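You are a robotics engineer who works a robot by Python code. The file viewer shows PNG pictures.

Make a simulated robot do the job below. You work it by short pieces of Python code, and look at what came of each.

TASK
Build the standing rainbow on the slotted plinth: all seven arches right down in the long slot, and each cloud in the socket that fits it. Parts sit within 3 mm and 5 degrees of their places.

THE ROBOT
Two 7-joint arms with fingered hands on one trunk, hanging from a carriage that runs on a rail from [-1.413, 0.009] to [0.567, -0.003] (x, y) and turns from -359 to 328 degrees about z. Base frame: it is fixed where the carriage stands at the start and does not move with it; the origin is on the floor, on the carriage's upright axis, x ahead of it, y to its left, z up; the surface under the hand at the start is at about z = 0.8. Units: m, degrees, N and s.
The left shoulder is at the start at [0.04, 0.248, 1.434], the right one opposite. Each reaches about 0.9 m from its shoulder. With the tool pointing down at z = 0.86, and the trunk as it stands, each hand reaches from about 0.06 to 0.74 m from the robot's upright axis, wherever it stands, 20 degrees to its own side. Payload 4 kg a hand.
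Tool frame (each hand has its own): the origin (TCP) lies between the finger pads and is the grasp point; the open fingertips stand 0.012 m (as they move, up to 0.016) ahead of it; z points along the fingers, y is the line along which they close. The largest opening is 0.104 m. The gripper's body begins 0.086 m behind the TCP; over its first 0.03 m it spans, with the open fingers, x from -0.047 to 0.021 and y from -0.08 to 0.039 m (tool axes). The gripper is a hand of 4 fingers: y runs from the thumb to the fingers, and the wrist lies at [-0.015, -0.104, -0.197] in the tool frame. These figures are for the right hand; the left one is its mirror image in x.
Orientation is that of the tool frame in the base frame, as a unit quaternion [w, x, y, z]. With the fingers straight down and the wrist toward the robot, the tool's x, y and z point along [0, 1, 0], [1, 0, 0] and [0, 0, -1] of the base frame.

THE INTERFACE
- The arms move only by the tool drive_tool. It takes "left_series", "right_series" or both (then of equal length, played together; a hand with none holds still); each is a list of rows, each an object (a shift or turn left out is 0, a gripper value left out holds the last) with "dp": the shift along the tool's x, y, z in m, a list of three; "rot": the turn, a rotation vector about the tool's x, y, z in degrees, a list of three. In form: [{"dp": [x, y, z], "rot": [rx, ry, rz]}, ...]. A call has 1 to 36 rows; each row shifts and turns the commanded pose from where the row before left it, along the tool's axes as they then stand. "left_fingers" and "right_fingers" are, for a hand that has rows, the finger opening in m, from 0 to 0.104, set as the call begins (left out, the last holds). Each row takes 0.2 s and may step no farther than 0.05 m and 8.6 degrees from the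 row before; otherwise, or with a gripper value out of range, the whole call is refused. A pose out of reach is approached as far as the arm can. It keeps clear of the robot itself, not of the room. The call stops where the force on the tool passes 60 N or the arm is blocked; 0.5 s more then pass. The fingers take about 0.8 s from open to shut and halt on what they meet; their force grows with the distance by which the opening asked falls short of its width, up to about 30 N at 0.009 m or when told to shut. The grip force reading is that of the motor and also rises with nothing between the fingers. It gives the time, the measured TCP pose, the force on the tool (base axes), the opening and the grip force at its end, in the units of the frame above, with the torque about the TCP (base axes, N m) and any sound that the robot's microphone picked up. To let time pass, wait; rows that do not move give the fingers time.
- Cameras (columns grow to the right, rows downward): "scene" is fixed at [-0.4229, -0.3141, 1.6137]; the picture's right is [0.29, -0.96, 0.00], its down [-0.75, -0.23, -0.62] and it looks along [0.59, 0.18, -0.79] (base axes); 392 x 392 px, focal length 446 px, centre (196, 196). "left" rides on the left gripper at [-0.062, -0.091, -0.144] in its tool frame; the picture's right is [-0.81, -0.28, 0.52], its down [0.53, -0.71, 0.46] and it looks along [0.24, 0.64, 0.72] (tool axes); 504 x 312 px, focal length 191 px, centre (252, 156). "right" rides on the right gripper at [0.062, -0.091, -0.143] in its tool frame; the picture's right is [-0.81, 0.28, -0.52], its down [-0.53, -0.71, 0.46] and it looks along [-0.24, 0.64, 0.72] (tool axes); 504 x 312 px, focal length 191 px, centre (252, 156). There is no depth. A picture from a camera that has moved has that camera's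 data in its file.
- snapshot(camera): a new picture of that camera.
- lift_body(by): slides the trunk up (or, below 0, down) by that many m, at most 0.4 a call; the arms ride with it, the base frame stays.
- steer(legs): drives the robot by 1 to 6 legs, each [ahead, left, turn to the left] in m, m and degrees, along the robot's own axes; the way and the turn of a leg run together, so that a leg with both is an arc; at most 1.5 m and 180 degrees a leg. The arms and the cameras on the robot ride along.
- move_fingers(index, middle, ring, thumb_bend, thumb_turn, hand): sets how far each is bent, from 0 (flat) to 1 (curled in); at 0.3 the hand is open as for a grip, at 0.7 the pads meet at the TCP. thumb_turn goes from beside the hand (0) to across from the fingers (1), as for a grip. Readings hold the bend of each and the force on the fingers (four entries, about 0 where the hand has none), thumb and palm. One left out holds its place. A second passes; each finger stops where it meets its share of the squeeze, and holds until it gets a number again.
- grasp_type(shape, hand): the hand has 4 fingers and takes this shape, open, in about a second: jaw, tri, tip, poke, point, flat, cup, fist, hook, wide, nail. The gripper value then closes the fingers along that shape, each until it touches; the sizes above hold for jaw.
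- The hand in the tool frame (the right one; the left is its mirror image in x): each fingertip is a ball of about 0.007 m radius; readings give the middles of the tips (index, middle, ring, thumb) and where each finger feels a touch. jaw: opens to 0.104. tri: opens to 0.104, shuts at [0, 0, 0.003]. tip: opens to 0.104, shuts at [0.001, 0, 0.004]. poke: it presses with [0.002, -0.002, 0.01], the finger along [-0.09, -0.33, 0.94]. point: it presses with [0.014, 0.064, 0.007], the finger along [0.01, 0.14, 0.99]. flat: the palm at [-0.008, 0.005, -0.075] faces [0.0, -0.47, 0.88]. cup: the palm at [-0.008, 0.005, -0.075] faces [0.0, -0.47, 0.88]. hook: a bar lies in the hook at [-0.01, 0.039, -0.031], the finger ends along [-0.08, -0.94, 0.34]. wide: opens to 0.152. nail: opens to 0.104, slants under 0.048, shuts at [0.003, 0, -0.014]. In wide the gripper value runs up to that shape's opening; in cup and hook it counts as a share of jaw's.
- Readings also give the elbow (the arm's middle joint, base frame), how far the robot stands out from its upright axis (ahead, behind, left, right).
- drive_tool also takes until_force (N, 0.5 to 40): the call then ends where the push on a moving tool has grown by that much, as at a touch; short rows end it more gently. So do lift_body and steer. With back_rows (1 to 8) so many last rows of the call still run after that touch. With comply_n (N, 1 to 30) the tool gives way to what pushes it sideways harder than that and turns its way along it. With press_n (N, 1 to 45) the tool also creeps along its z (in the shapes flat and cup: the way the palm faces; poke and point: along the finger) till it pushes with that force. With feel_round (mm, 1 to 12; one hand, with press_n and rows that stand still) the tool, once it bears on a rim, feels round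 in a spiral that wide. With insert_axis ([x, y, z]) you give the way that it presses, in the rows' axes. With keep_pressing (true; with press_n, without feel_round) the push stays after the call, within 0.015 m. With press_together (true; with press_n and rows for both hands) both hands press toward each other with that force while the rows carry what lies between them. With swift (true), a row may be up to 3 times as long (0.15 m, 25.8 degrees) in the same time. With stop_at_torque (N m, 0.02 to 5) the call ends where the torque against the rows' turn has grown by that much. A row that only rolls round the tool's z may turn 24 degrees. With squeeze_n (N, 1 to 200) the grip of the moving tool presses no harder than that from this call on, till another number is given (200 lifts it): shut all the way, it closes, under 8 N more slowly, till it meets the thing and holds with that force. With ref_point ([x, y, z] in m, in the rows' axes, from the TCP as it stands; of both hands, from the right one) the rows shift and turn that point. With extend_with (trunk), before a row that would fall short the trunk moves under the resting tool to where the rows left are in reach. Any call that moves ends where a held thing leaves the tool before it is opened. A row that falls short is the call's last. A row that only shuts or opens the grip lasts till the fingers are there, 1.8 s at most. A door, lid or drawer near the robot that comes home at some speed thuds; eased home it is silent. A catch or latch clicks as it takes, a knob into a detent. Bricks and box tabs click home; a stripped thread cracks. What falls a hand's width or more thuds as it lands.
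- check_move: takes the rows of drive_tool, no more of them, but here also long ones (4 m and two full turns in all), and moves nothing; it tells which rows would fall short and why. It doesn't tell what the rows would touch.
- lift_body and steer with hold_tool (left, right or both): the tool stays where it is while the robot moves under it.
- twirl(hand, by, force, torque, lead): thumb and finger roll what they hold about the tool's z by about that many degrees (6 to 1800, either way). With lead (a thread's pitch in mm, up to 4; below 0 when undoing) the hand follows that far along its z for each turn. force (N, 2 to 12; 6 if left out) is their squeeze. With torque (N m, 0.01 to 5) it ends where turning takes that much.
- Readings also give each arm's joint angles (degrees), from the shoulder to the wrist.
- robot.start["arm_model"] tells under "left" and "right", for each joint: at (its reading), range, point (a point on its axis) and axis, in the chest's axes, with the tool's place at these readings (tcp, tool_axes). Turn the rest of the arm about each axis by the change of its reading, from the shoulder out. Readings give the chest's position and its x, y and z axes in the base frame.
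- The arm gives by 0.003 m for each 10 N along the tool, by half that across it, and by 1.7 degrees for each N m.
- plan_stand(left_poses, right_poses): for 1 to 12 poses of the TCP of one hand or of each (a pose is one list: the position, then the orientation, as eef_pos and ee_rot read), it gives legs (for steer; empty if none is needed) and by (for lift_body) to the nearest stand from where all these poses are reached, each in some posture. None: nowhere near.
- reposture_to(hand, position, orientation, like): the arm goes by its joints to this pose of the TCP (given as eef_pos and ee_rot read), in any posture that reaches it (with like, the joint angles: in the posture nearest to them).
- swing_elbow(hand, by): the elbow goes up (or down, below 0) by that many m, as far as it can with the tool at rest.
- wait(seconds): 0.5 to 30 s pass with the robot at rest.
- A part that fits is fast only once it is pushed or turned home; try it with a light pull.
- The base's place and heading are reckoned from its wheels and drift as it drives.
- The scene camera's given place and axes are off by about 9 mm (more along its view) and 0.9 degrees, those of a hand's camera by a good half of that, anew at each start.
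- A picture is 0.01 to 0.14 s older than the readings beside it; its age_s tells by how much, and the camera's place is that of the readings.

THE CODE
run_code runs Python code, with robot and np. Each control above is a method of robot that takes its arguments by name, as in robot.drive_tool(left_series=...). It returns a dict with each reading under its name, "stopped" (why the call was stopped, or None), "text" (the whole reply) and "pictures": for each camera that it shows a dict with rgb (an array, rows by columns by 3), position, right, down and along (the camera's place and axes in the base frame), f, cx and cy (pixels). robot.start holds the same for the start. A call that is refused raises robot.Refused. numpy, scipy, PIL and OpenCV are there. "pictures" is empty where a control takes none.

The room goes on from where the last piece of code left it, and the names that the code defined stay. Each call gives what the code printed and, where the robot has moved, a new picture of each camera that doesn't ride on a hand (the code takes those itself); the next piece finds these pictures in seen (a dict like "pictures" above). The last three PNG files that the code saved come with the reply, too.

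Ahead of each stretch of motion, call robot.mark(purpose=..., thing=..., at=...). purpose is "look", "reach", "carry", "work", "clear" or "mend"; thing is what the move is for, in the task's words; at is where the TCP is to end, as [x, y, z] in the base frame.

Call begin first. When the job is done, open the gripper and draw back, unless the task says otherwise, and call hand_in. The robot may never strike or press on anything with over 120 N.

Request:
begin()

```text
The code runs in /workdir/runs/start0.
time_s: 0.0
left_eef_pos: [0.3116, -0.0627, 1.0591]
left_ee_rot: [0.0, 0.707, 0.707, 0.0]
left_force: [-0.3, 0.2, 0.5]
left_moment: [-0.02, -0.01, -0.02]
left_gripper_width: 0.1037
left_grasp_force: 0.1
left_shape: jaw
left_bend: [0.3, 0.3, 0.3, 0.3, 0.97]
left_finger forces: [0.1, 0.0, 0.0, 0.0, 0.0, 0.0]
left_fingertips: [[-0.0066, 0.0582, 0.0033], [0.0108, 0.0593, 0.0037], [0.028, 0.0607, -0.0003], [0.0007, -0.0595, 0.0022]]
left_joint angles: [-4.5, -0.3, -58.5, 121.7, -34.7, -95.8, 46.6]
left_elbow: [0.0312, 0.2211, 1.1095]
right_eef_pos: [0.2866, -0.3598, 1.0382]
right_ee_rot: [-0.001, 0.707, 0.707, 0.0]
right_force: [0.0, 0.5, -0.4]
right_moment: [0.04, 0.01, 0.04]
right_gripper_width: 0.1037
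right_grasp_force: 0.0
right_shape: jaw
right_bend: [0.3, 0.3, 0.3, 0.3, 0.97]
right_finger forces: [0.1, 0.0, 0.0, 0.0, 0.0, 0.1]
right_fingertips: [[0.0067, 0.0581, 0.0025], [-0.0105, 0.0597, 0.0041], [-0.028, 0.0591, 0.0004], [0.0004, -0.0591, 0.002]]
right_joint angles: [-61.2, 41.8, 25.0, 142.8, 25.9, -49.3, 26.7]
right_elbow: [-0.1519, -0.4741, 1.2997]
trunk travel left (down, up): [-0.556, 0.207]
robot x, y, heading: [0.0019, 0.0008, 0.2]
stands out: [0.388, 0.227, 0.316, 0.555]
chest position: [-0.0006, 0.0002, 1.4346]
chest axes: [[1.0, 0.0, 0.0], [0.0, 1.0, 0.0], [0.0, 0.0, 1.0]]
at 0 s; pictures: scene
```

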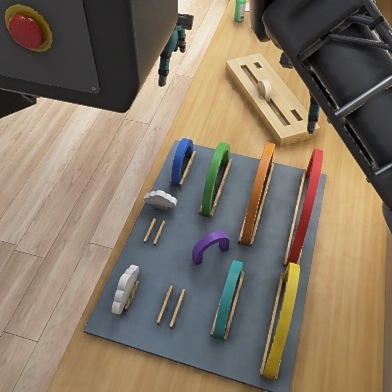

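```python
from PIL import Image
import json
def save(p,name,s=3,crop=None):
    im=Image.fromarray(np.asarray(p['rgb']).astype(np.uint8))
    if crop: im=im.crop(crop)
    im=im.resize((int(im.width*s),int(im.height*s)),Image.LANCZOS); im.save(name)
P0={}
for c in ['scene','left','right']:
    r=robot.snapshot(camera=c)
    P0[c]=r['pictures'][c]
    print(c,{k:v for k,v in P0[c].items() if k!='rgb'})
    save(P0[c],c+'0.png',3)
print(robot.start.keys())
print(robot.start['arm_model'])
```

```text
scene {'position': array([-0.4229, -0.3141,  1.6137]), 'right': array([ 0.2867, -0.958 ,  0.    ]), 'down': array([-0.7524, -0.2251, -0.619 ]), 'along': array([ 0.5931,  0.1775, -0.7854]), 'f': 446.1, 'cx': 196.0, 'cy': 196.0, 'age_s': 0.022}
left {'position': array([ 0.2217, -0.1261,  1.2034]), 'right': array([-0.2755, -0.8109, -0.5163]), 'down': array([-0.7135,  0.5324, -0.4553]), 'along': array([ 0.6441,  0.243 , -0.7253]), 'f': 190.9, 'cx': 252.0, 'cy': 156.0, 'age_s': 0.04}
right {'position': array([ 0.1951, -0.2962,  1.1804]), 'right': array([ 0.2759, -0.8108,  0.5163]), 'down': array([-0.7136, -0.5326, -0.4551]), 'along': array([ 0.644 , -0.2429, -0.7255]), 'f': 190.9, 'cx': 252.0, 'cy': 156.0, 'age_s': 0.019}
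dict_keys(['stopped', 'text', 'time_s', 'left_eef_pos', 'left_ee_rot', 'left_force', 'left_moment', 'left_gripper_width', 'left_grasp_force', 'left_shape', 'left_bend', 'left_finger forces', 'left_fingertips', 'left_joint angles', 'left_elbow', 'right_eef_pos', 'right_ee_rot', 'right_force', 'right_moment', 'right_gripper_width', 'right_grasp_force', 'right_shape', 'right_bend', 'right_finger forces', 'right_fingertips', 'right_joint angles', 'right_elbow', 'trunk travel left (down, up)', 'robot x, y, heading', 'stands out', 'chest position', 'chest axes', 'pictures', 'arm_model'])
{'left': {'at': [-4.49, -0.32, -58.48, 121.65, -34.73, -95.82, 46.58], 'range': [[-66.0, 170.0], [-23.0, 147.0], [-147.0, 147.0], [2.0, 144.0], [-164.0, 164.0], [-115.0, 115.0], [-172.0, 172.0]], 'point': [[0.04, 0.1765, 0.0], [0.04, 0.2483, 0.0], [0.0324, 0.2477, -0.097], [0.0307, 0.2202, -0.3246], [0.0916, 0.125, -0.2959], [0.2075, -0.0477, -0.1782], [0.2406, -0.0477, -0.2221]], 'axis': [[0.0, -1.0, 0.0], [0.9969, 0.0, -0.0782], [0.0782, 0.0056, 0.9969], [-0.8496, -0.5228, 0.0696], [-0.485, 0.7227, -0.4924], [-0.5802, -0.6872, -0.4371], [-0.6018, 0.0001, 0.7987]], 'slides': [False, False, False, False, False, False, False], 'tcp': [0.312, -0.0627, -0.3754], 'tool_axes': [[0.0001, 1.0, 0.0], [1.0, -0.0001, 0.0], [0.0, 0.0, -1.0]]}, 'right': {'at': [-61.24, 41.84, 24.96, 142.8, 25.91, -49.31, 26.72], 'range': [[-66.0, 170.0], [-23.0, 147.0], [-147.0, 147.0], [2.0, 144.0], [-164.0, 164.0], [-115.0, 115.0], [-172.0, 172.0]], 'point': [[0.04, -0.1765, 0.0], [0.04, -0.2483, 0.0], [-0.0236, -0.3132, -0.0349], [-0.1509, -0.4744, -0.1366], [-0.0414, -0.4561, -0.1721], [0.1817, -0.3745, -0.1991], [0.2148, -0.3745, -0.2431]], 'axis': [[0.0, -1.0, 0.0], [-0.4811, 0.0, 0.8767], [-0.6531, -0.6671, -0.3584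], [0.3272, -0.6754, 0.6609], [0.9331, 0.3413, -0.1131], [0.3595, -0.8931, 0.2703], [0.6017, 0.0004, -0.7987]], 'slides': [False, False, False, False, False, False, False], 'tcp': [0.2861, -0.3594, -0.3964], 'tool_axes': [[-0.0004, 1.0, 0.0002], [1.0, 0.0004, -0.0001], [-0.0001, 0.0002, -1.0]]}}
at 0 s; pictures: scene0.png, left0.png, right0.png
```

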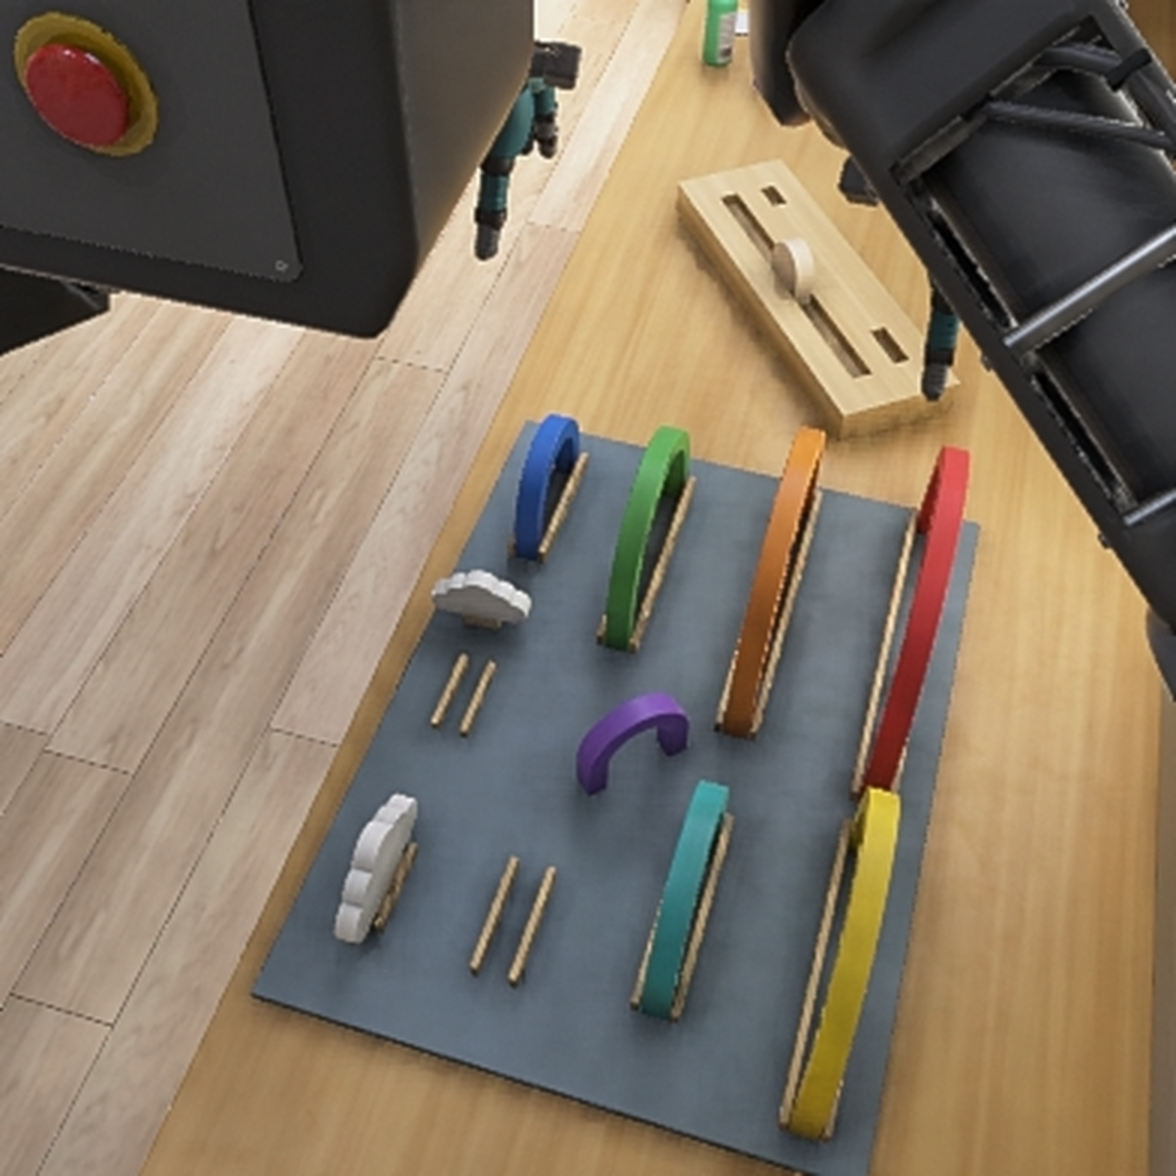

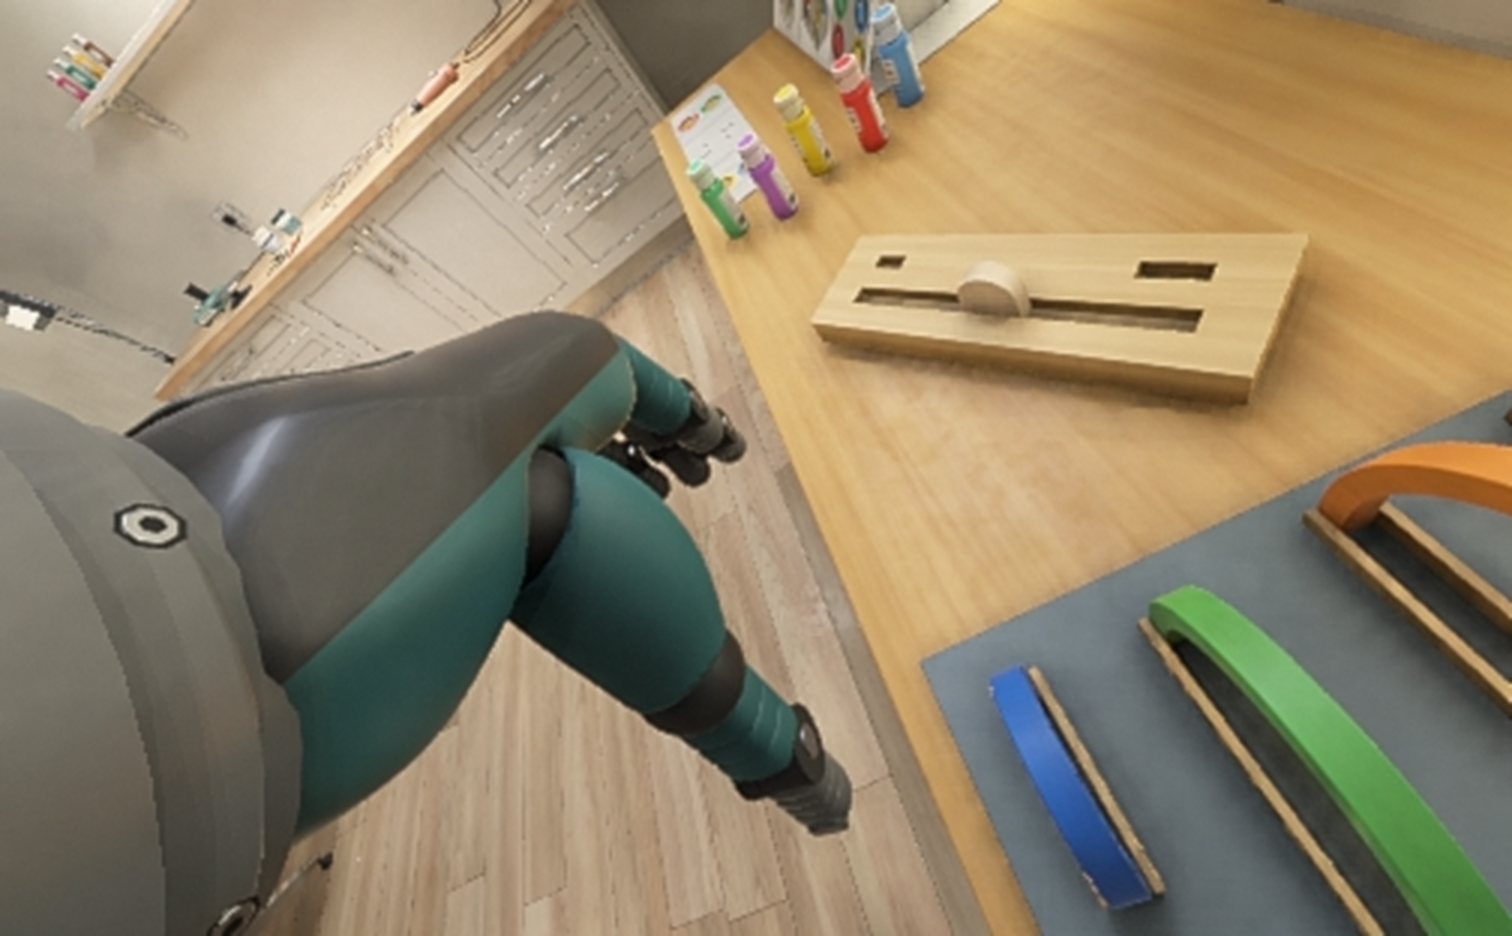

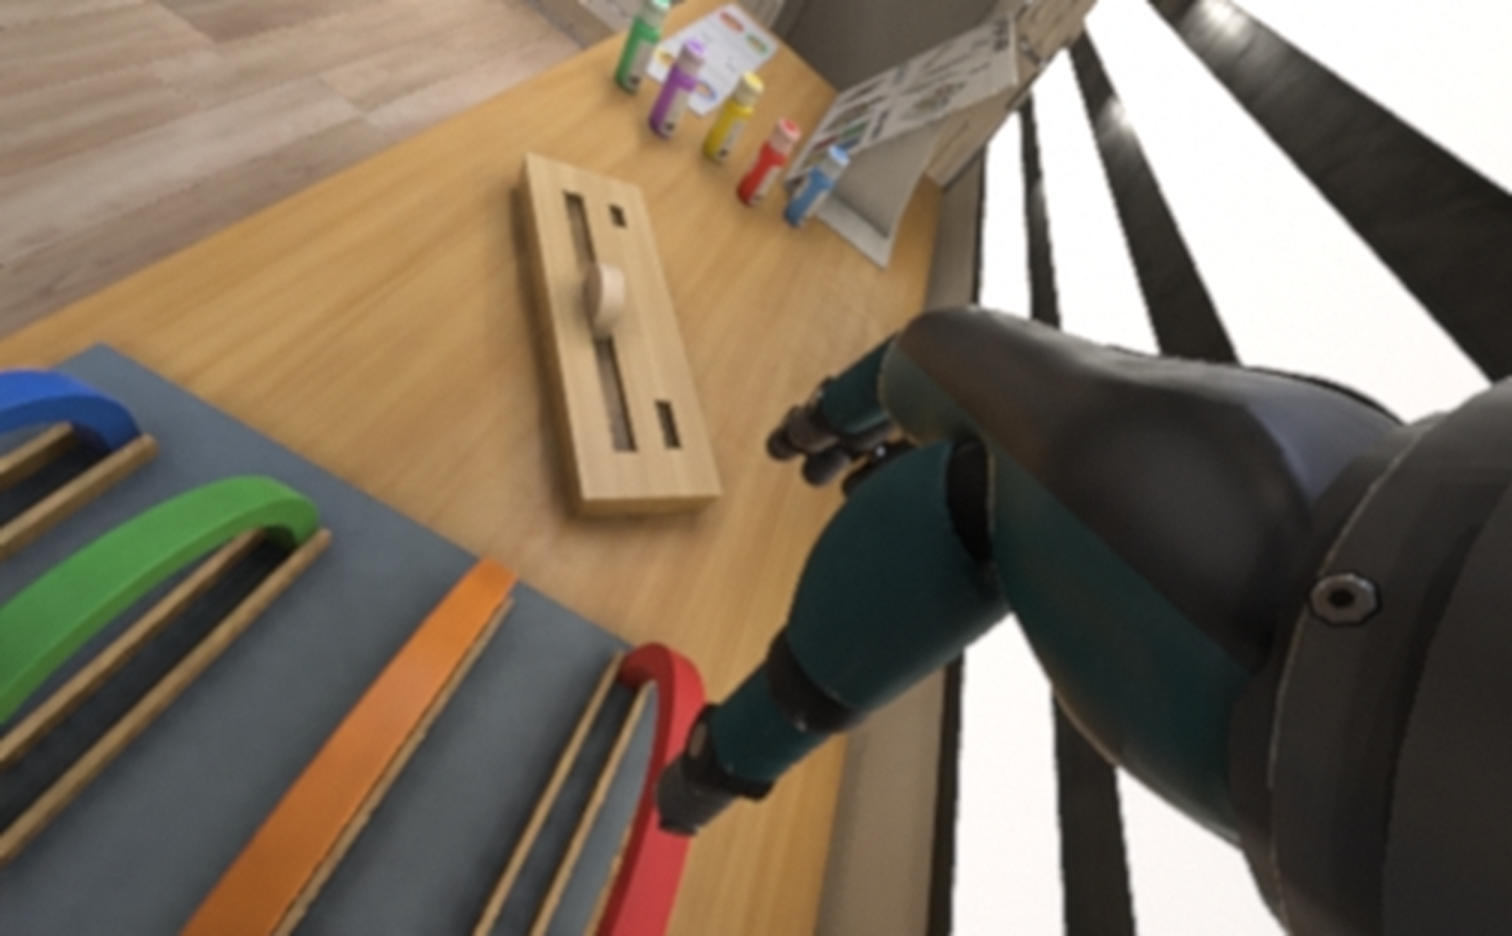

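```python
from PIL import ImageDraw
def zoom(p,name,crop,s,marks=None,grid=10):
    im=Image.fromarray(np.asarray(p['rgb']).astype(np.uint8)).crop(crop)
    im=im.resize((int(im.width*s),int(im.height*s)),Image.BICUBIC)
    d=ImageDraw.Draw(im)
    if grid:
        for u in range((crop[0]//grid+1)*grid,crop[2],grid):
            x=(u-crop[0])*s; d.line([(x,0),(x,8)],fill=(255,0,0)); d.text((x+2,8),str(u),fill=(255,0,0))
        for v in range((crop[1]//grid+1)*grid,crop[3],grid):
            y=(v-crop[1])*s; d.line([(0,y),(8,y)],fill=(255,0,0)); d.text((10,y-4),str(v),fill=(255,0,0))
    if marks is not None:
        for m in marks:
            x=(m[0]-crop[0])*s;y=(m[1]-crop[1])*s
            d.ellipse([x-2,y-2,x+2,y+2],fill=(255,0,255))
    im.save(name)
zoom(P0['scene'],'a.png',(215,45,330,155),10)
zoom(P0['left'],'b.png',(260,65,445,145),8)
zoom(P0['right'],'c.png',(155,40,255,180),8)
```

```text
at 0 s; pictures: a.png, b.png, c.png
```

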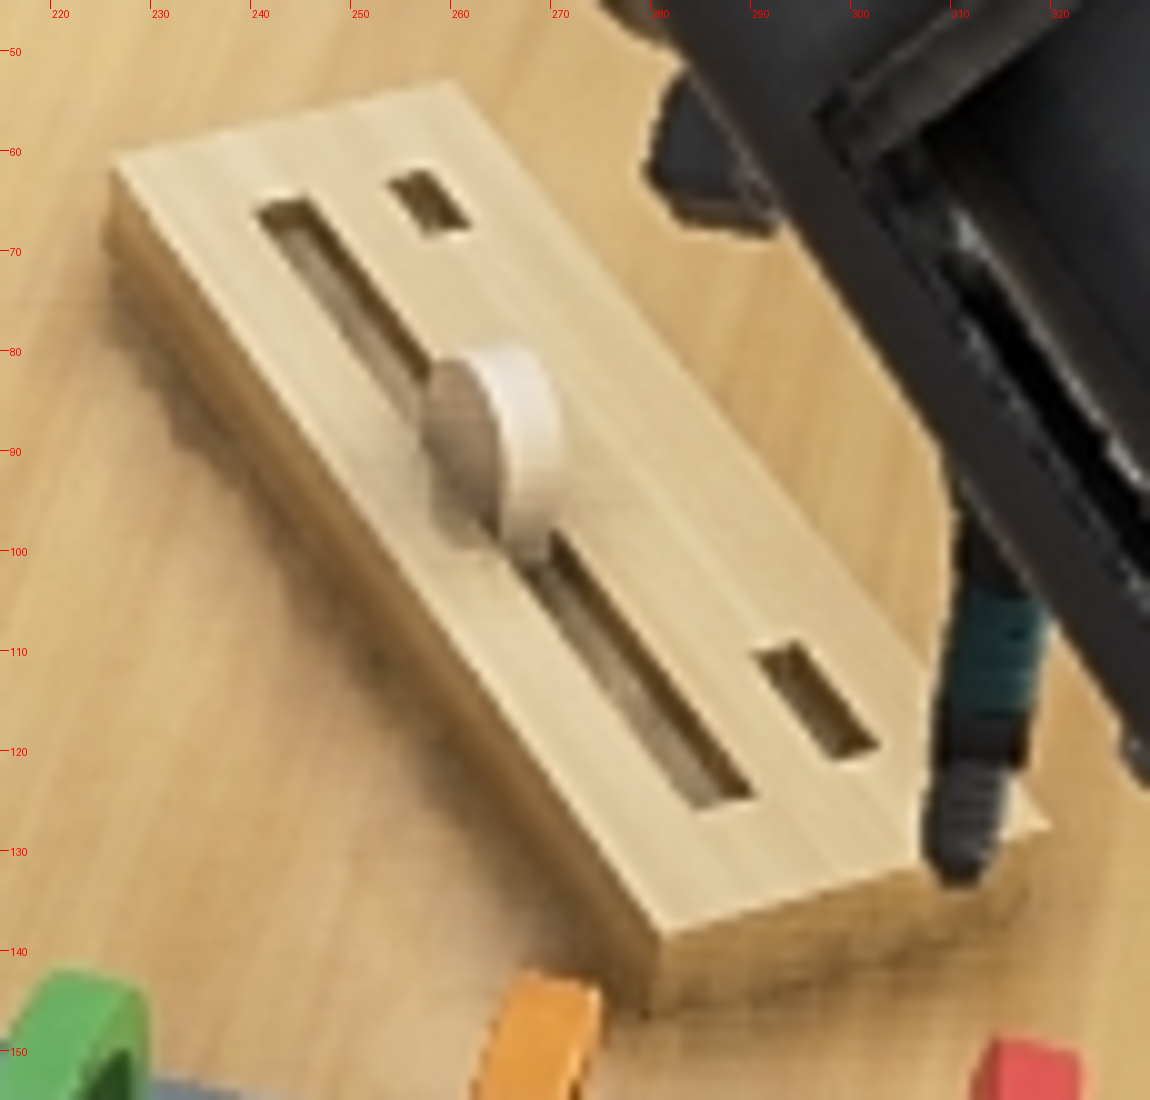

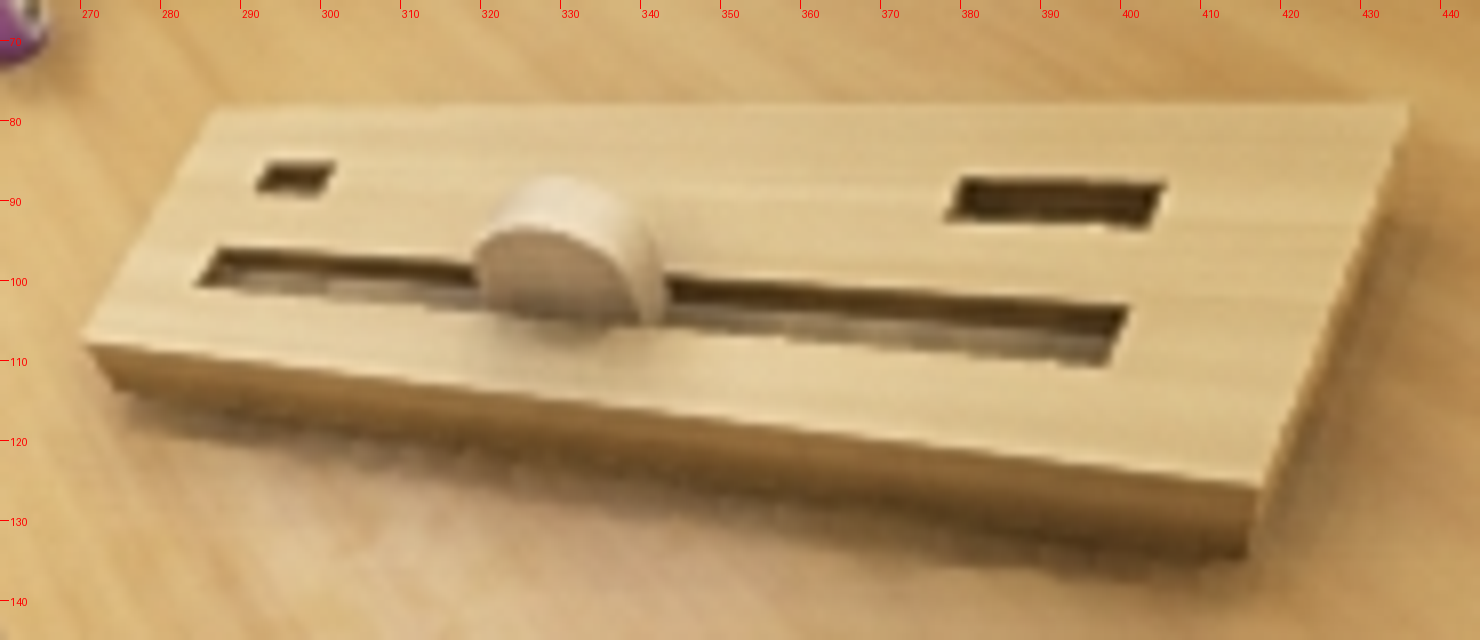

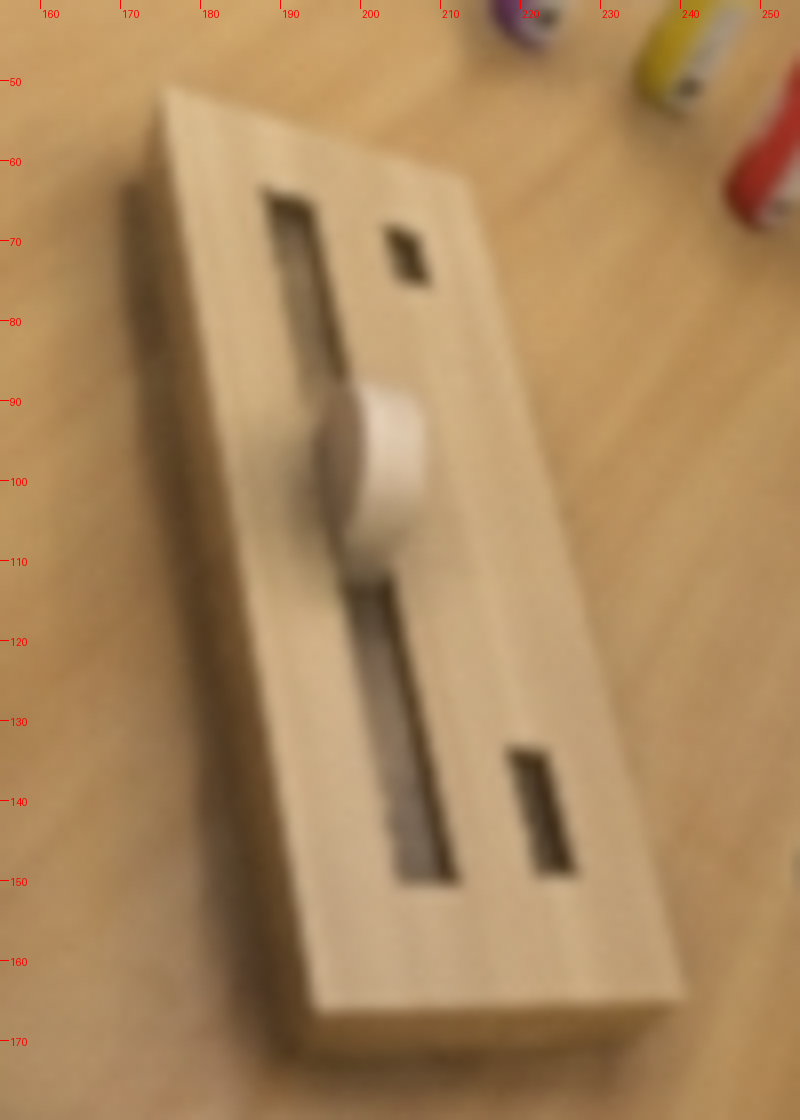

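```python
zoom(P0['scene'],'a.png',(130,130,335,275),7)
zoom(P0['scene'],'b.png',(75,240,315,392),6)
zoom(P0['scene'],'c.png',(100,180,240,325),8)
```

```text
at 0 s; pictures: a.png, b.png, c.png
```

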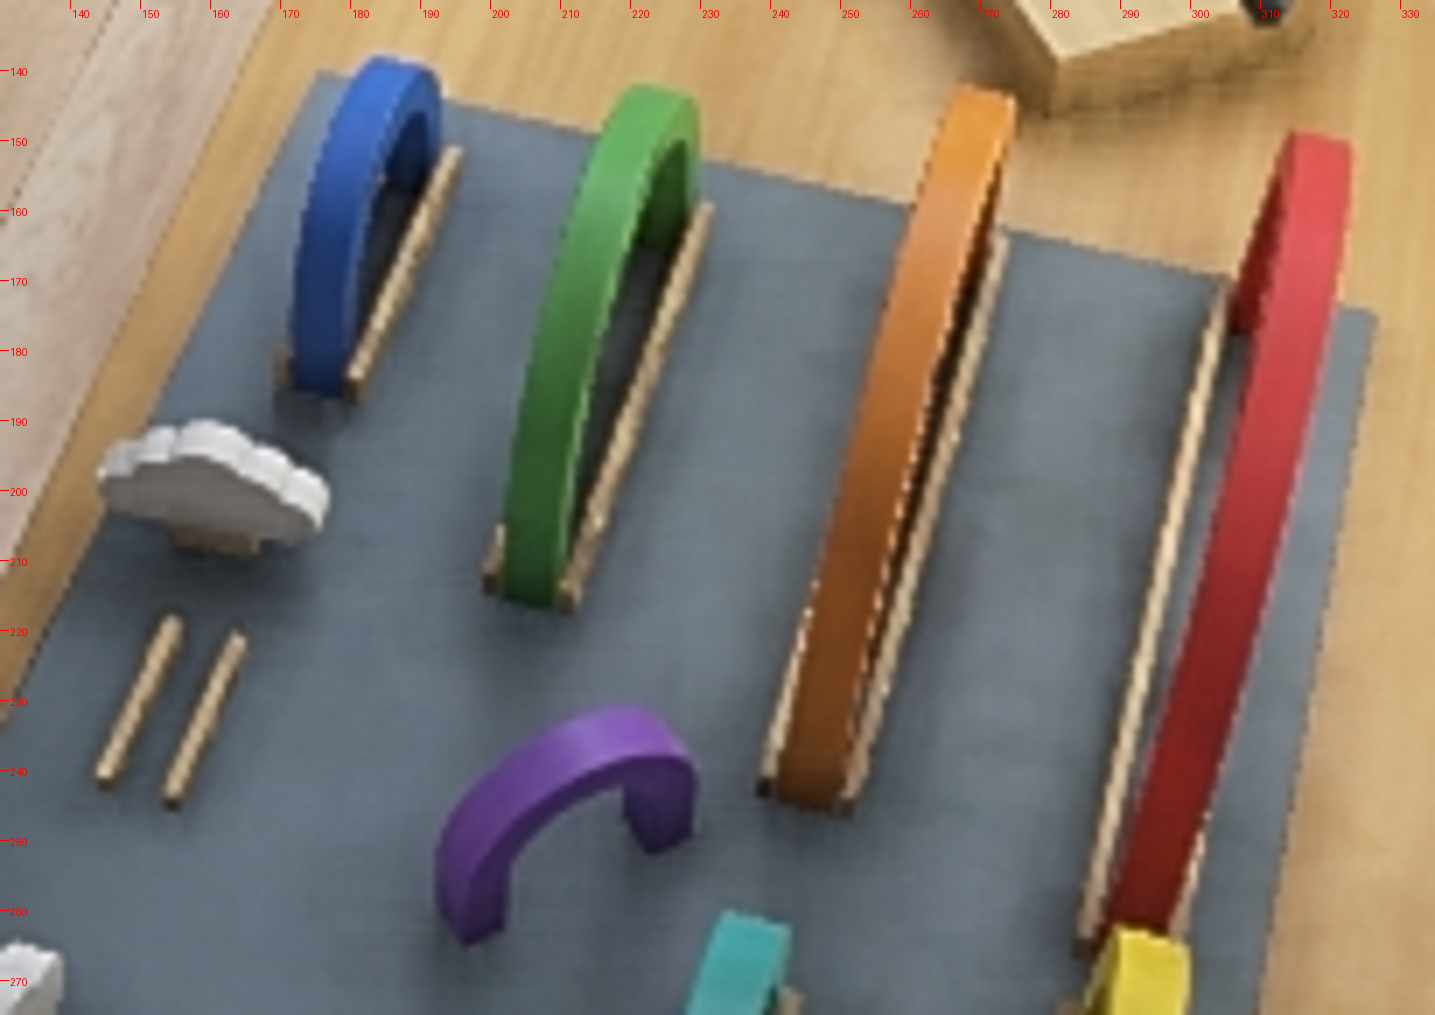

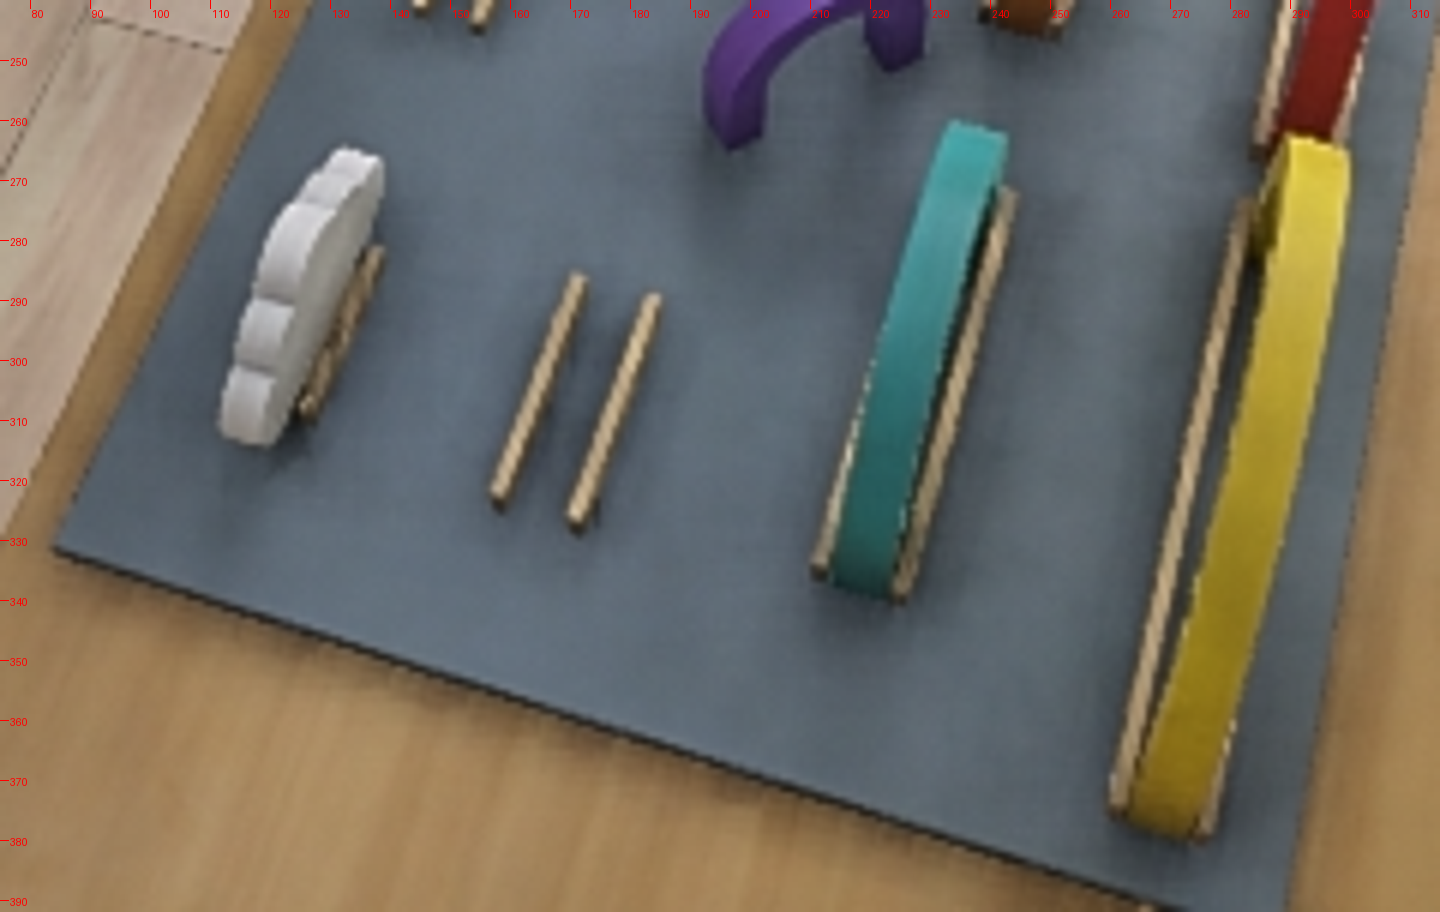

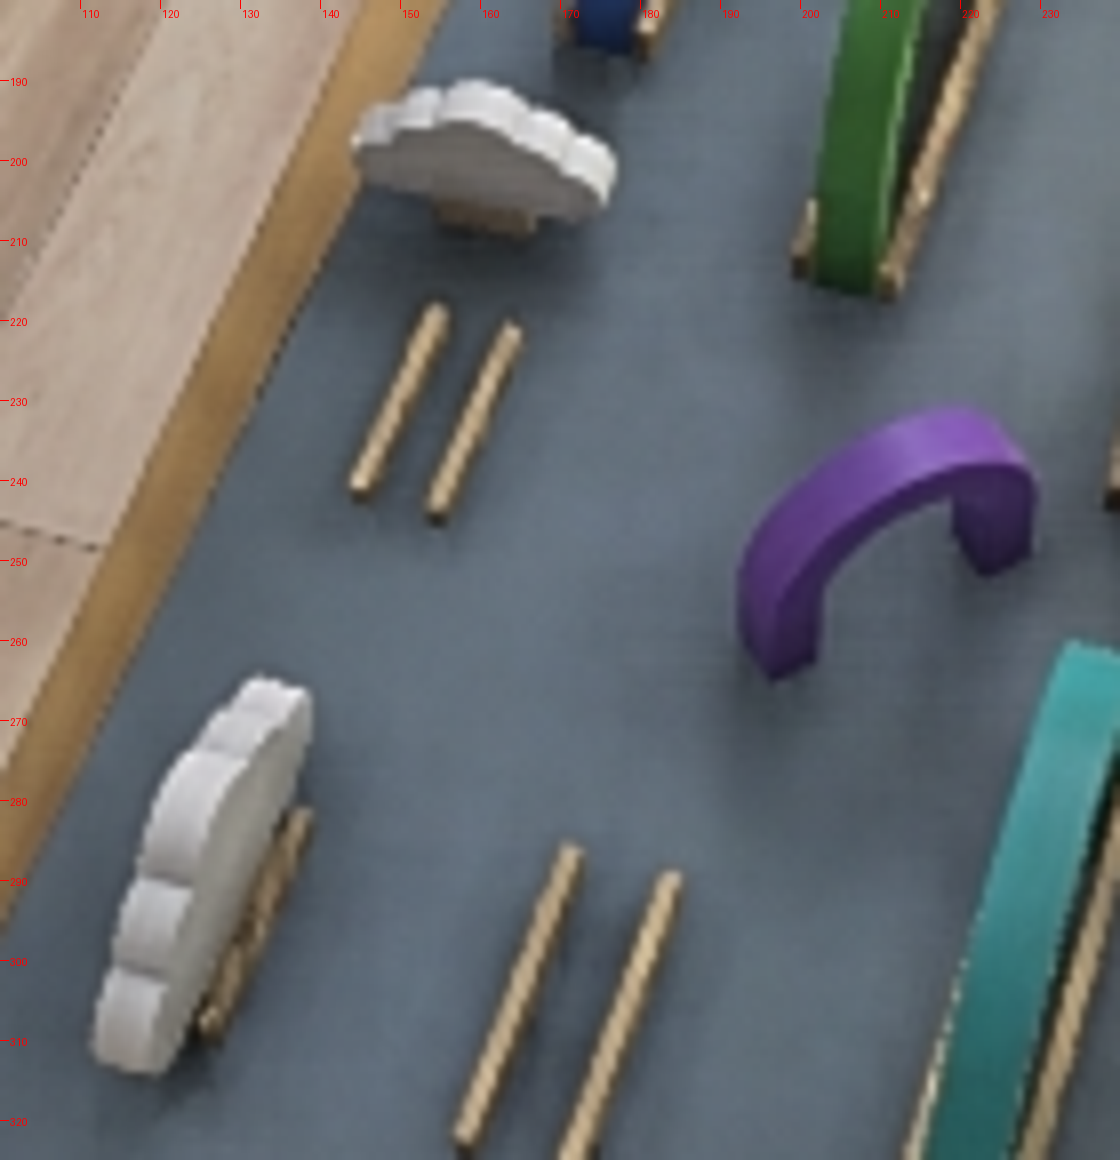

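```python
from scipy.optimize import least_squares
from scipy.spatial.transform import Rotation as Rot
np.set_printoptions(precision=4,suppress=True,linewidth=160)
def camR(p): return np.stack([p['right'],p['down'],p['along']],1)
def cam(p,d=np.zeros(6)):
    R=camR(p); U,_,Vt=np.linalg.svd(R); R=U@Vt
    return (np.array(p['position'])+R@d[:3], R@Rot.from_rotvec(d[3:]).as_matrix(), p['f'],p['cx'],p['cy'])
def proj(c,X):
    X=np.atleast_2d(X); q=(X-c[0])@c[1]
    return np.stack([c[3]+c[2]*q[:,0]/q[:,2], c[4]+c[2]*q[:,1]/q[:,2]],1)
def ray(c,uv):
    d=c[1]@np.array([(uv[0]-c[3])/c[2],(uv[1]-c[4])/c[2],1.]); return d/np.linalg.norm(d)
def onz(c,uv,z):
    d=ray(c,uv); return c[0]+d*(z-c[0][2])/d[2]
def tri(cs,uvs):
    A=np.zeros((3,3));b=np.zeros(3)
    for c,uv in zip(cs,uvs):
        d=ray(c,uv);M=np.eye(3)-np.outer(d,d);A+=M;b+=M@c[0]
    return np.linalg.solve(A,b)
def cv(pts,o,s): return np.array(pts,float)/s+np.array(o)
names='A B C D s1 s2 s3 s4 a1 a2 a3 a4 b1 b2 b3 b4 Db'.split()
obs0={'scene':cv([(110,160),(452,79),(1052,826),(663,935),(252,206),(307,196),(757,797),(697,810),(386,178),(424,168),(472,228),(428,237),(752,651),(798,641),(880,747),(832,761),(648,1018)],(215,45),10),
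'left':cv([(80,338),(215,108),(1412,103),(1262,487),(195,287),(220,247),(1130,305),(1108,367),(254,193),(272,161),(337,161),(321,195),(945,222),(961,177),(1166,182),(1150,229),(1245,558)],(260,65),8),
'right':cv([(163,87),(466,178),(689,998),(316,1012),(260,187),(314,200),(462,885),(398,884),(383,224),(418,231),(432,289),(398,284),(505,746),(548,750),(579,877),(536,877),(300,1060)],(155,40),8)}
C0={k:cam(P0[k]) for k in P0}
for i,n in enumerate(names):
    X=tri([C0[k] for k in obs0],[obs0[k][i] for k in obs0])
    print(n,X,[np.round(proj(C0[k],X)[0]-obs0[k][i],1) for k in obs0])
for n,uv in dict(m1=(175.3,140),m2=(326.8,174.8),m3=(83.5,331)).items(): print(n,onz(C0['scene'],uv,0.8))
print(tri([C0['scene'],C0['left'],C0['right']],[(175.3,140),(921/3,662/3),(100/3,343/3)]))
```

```text
A [ 0.6565 -0.0999  0.8439] [array([6.3, 1.5]), array([-2.4,  2.5]), array([-2.9, -3.4])]
B [ 0.6929 -0.1872  0.8631] [array([5.3, 1.8]), array([-0.9,  1.3]), array([-3.1, -4.2])]
C [ 0.4428 -0.3802  0.8577] [array([ 2.7, -0.2]), array([1.9, 0. ]), array([-3. , -1.9])]
D [ 0.384  -0.2981  0.8525] [array([ 4. , -0.2]), array([0.3, 1.5]), array([-3.8, -2.3])]
s1 [ 0.6331 -0.1446  0.8527] [array([5.7, 1.7]), array([-1.7,  1.8]), array([-3.2, -3.9])]
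s2 [ 0.6379 -0.1591  0.8567] [array([5.8, 1.5]), array([-1.5,  1.7]), array([-3.5, -3.8])]
s3 [ 0.436  -0.3118  0.8555] [array([ 3.8, -0.3]), array([0.7, 1.2]), array([-3.6, -2.2])]
s4 [ 0.4255 -0.2982  0.856 ] [array([ 3.7, -0. ]), array([0.4, 1. ]), array([-3.6, -2.3])]
a1 [ 0.6457 -0.1789  0.8605] [array([5.5, 1.7]), array([-1.1,  1.4]), array([-3.5, -4.2])]
a2 [ 0.6464 -0.1891  0.8659] [array([5.6, 1.6]), array([-0.9,  1.5]), array([-3.6, -4.3])]
a3 [ 0.6287 -0.2049  0.8634] [array([5.1, 1. ]), array([-0.5,  1.6]), array([-3.3, -3.9])]
a4 [ 0.6247 -0.1949  0.86  ] [array([5.5, 1.4]), array([-0.8,  1.5]), array([-3.6, -4.1])]
b1 [ 0.4811 -0.3019  0.8606] [array([3.5, 0.3]), array([0.8, 0.5]), array([-3.4, -2.7])]
b2 [ 0.4894 -0.3124  0.8603] [array([3.6, 0.1]), array([1.1, 0.8]), array([-3.3, -2.7])]
b3 [ 0.4566 -0.3372  0.86  ] [array([ 3.3, -0.1]), array([1.4, 0.6]), array([-3.3, -2.4])]
b4 [ 0.4487 -0.3269  0.8594] [array([ 3.4, -0.1]), array([1.2, 0.6]), array([-3.5, -2.4])]
Db [ 0.3867 -0.3     0.8214] [array([ 4.5, -0. ]), array([0.2, 0.9]), array([-4.7, -2.3])]
m1 [ 0.3523 -0.0264  0.8   ]
m2 [ 0.3444 -0.4139  0.8   ]
m3 [-0.1777 -0.0205  0.8   ]
[ 0.3466 -0.0422  0.8028]
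at 0 s; pictures: none, as the robot has not moved
```

```python
def qR(q): return Rot.from_quat([q[1],q[2],q[3],q[0]]).as_matrix()
S=robot.start
tips={h:np.array(S[h+'_eef_pos'])+np.array(S[h+'_fingertips'])@qR(S[h+'_ee_rot']).T for h in ['left','right']}
zoom(P0['scene'],'a.png',(140,5,330,145),7,marks=np.vstack([proj(C0['scene'],tips['left']),proj(C0['scene'],tips['right'])]))
zoom(P0['left'],'b.png',(190,115,400,312),6,marks=proj(C0['left'],tips['left']))
zoom(P0['right'],'c.png',(190,115,330,312),6,marks=proj(C0['right'],tips['right']))
```

```text
at 0 s; pictures: a.png, b.png, c.png
```

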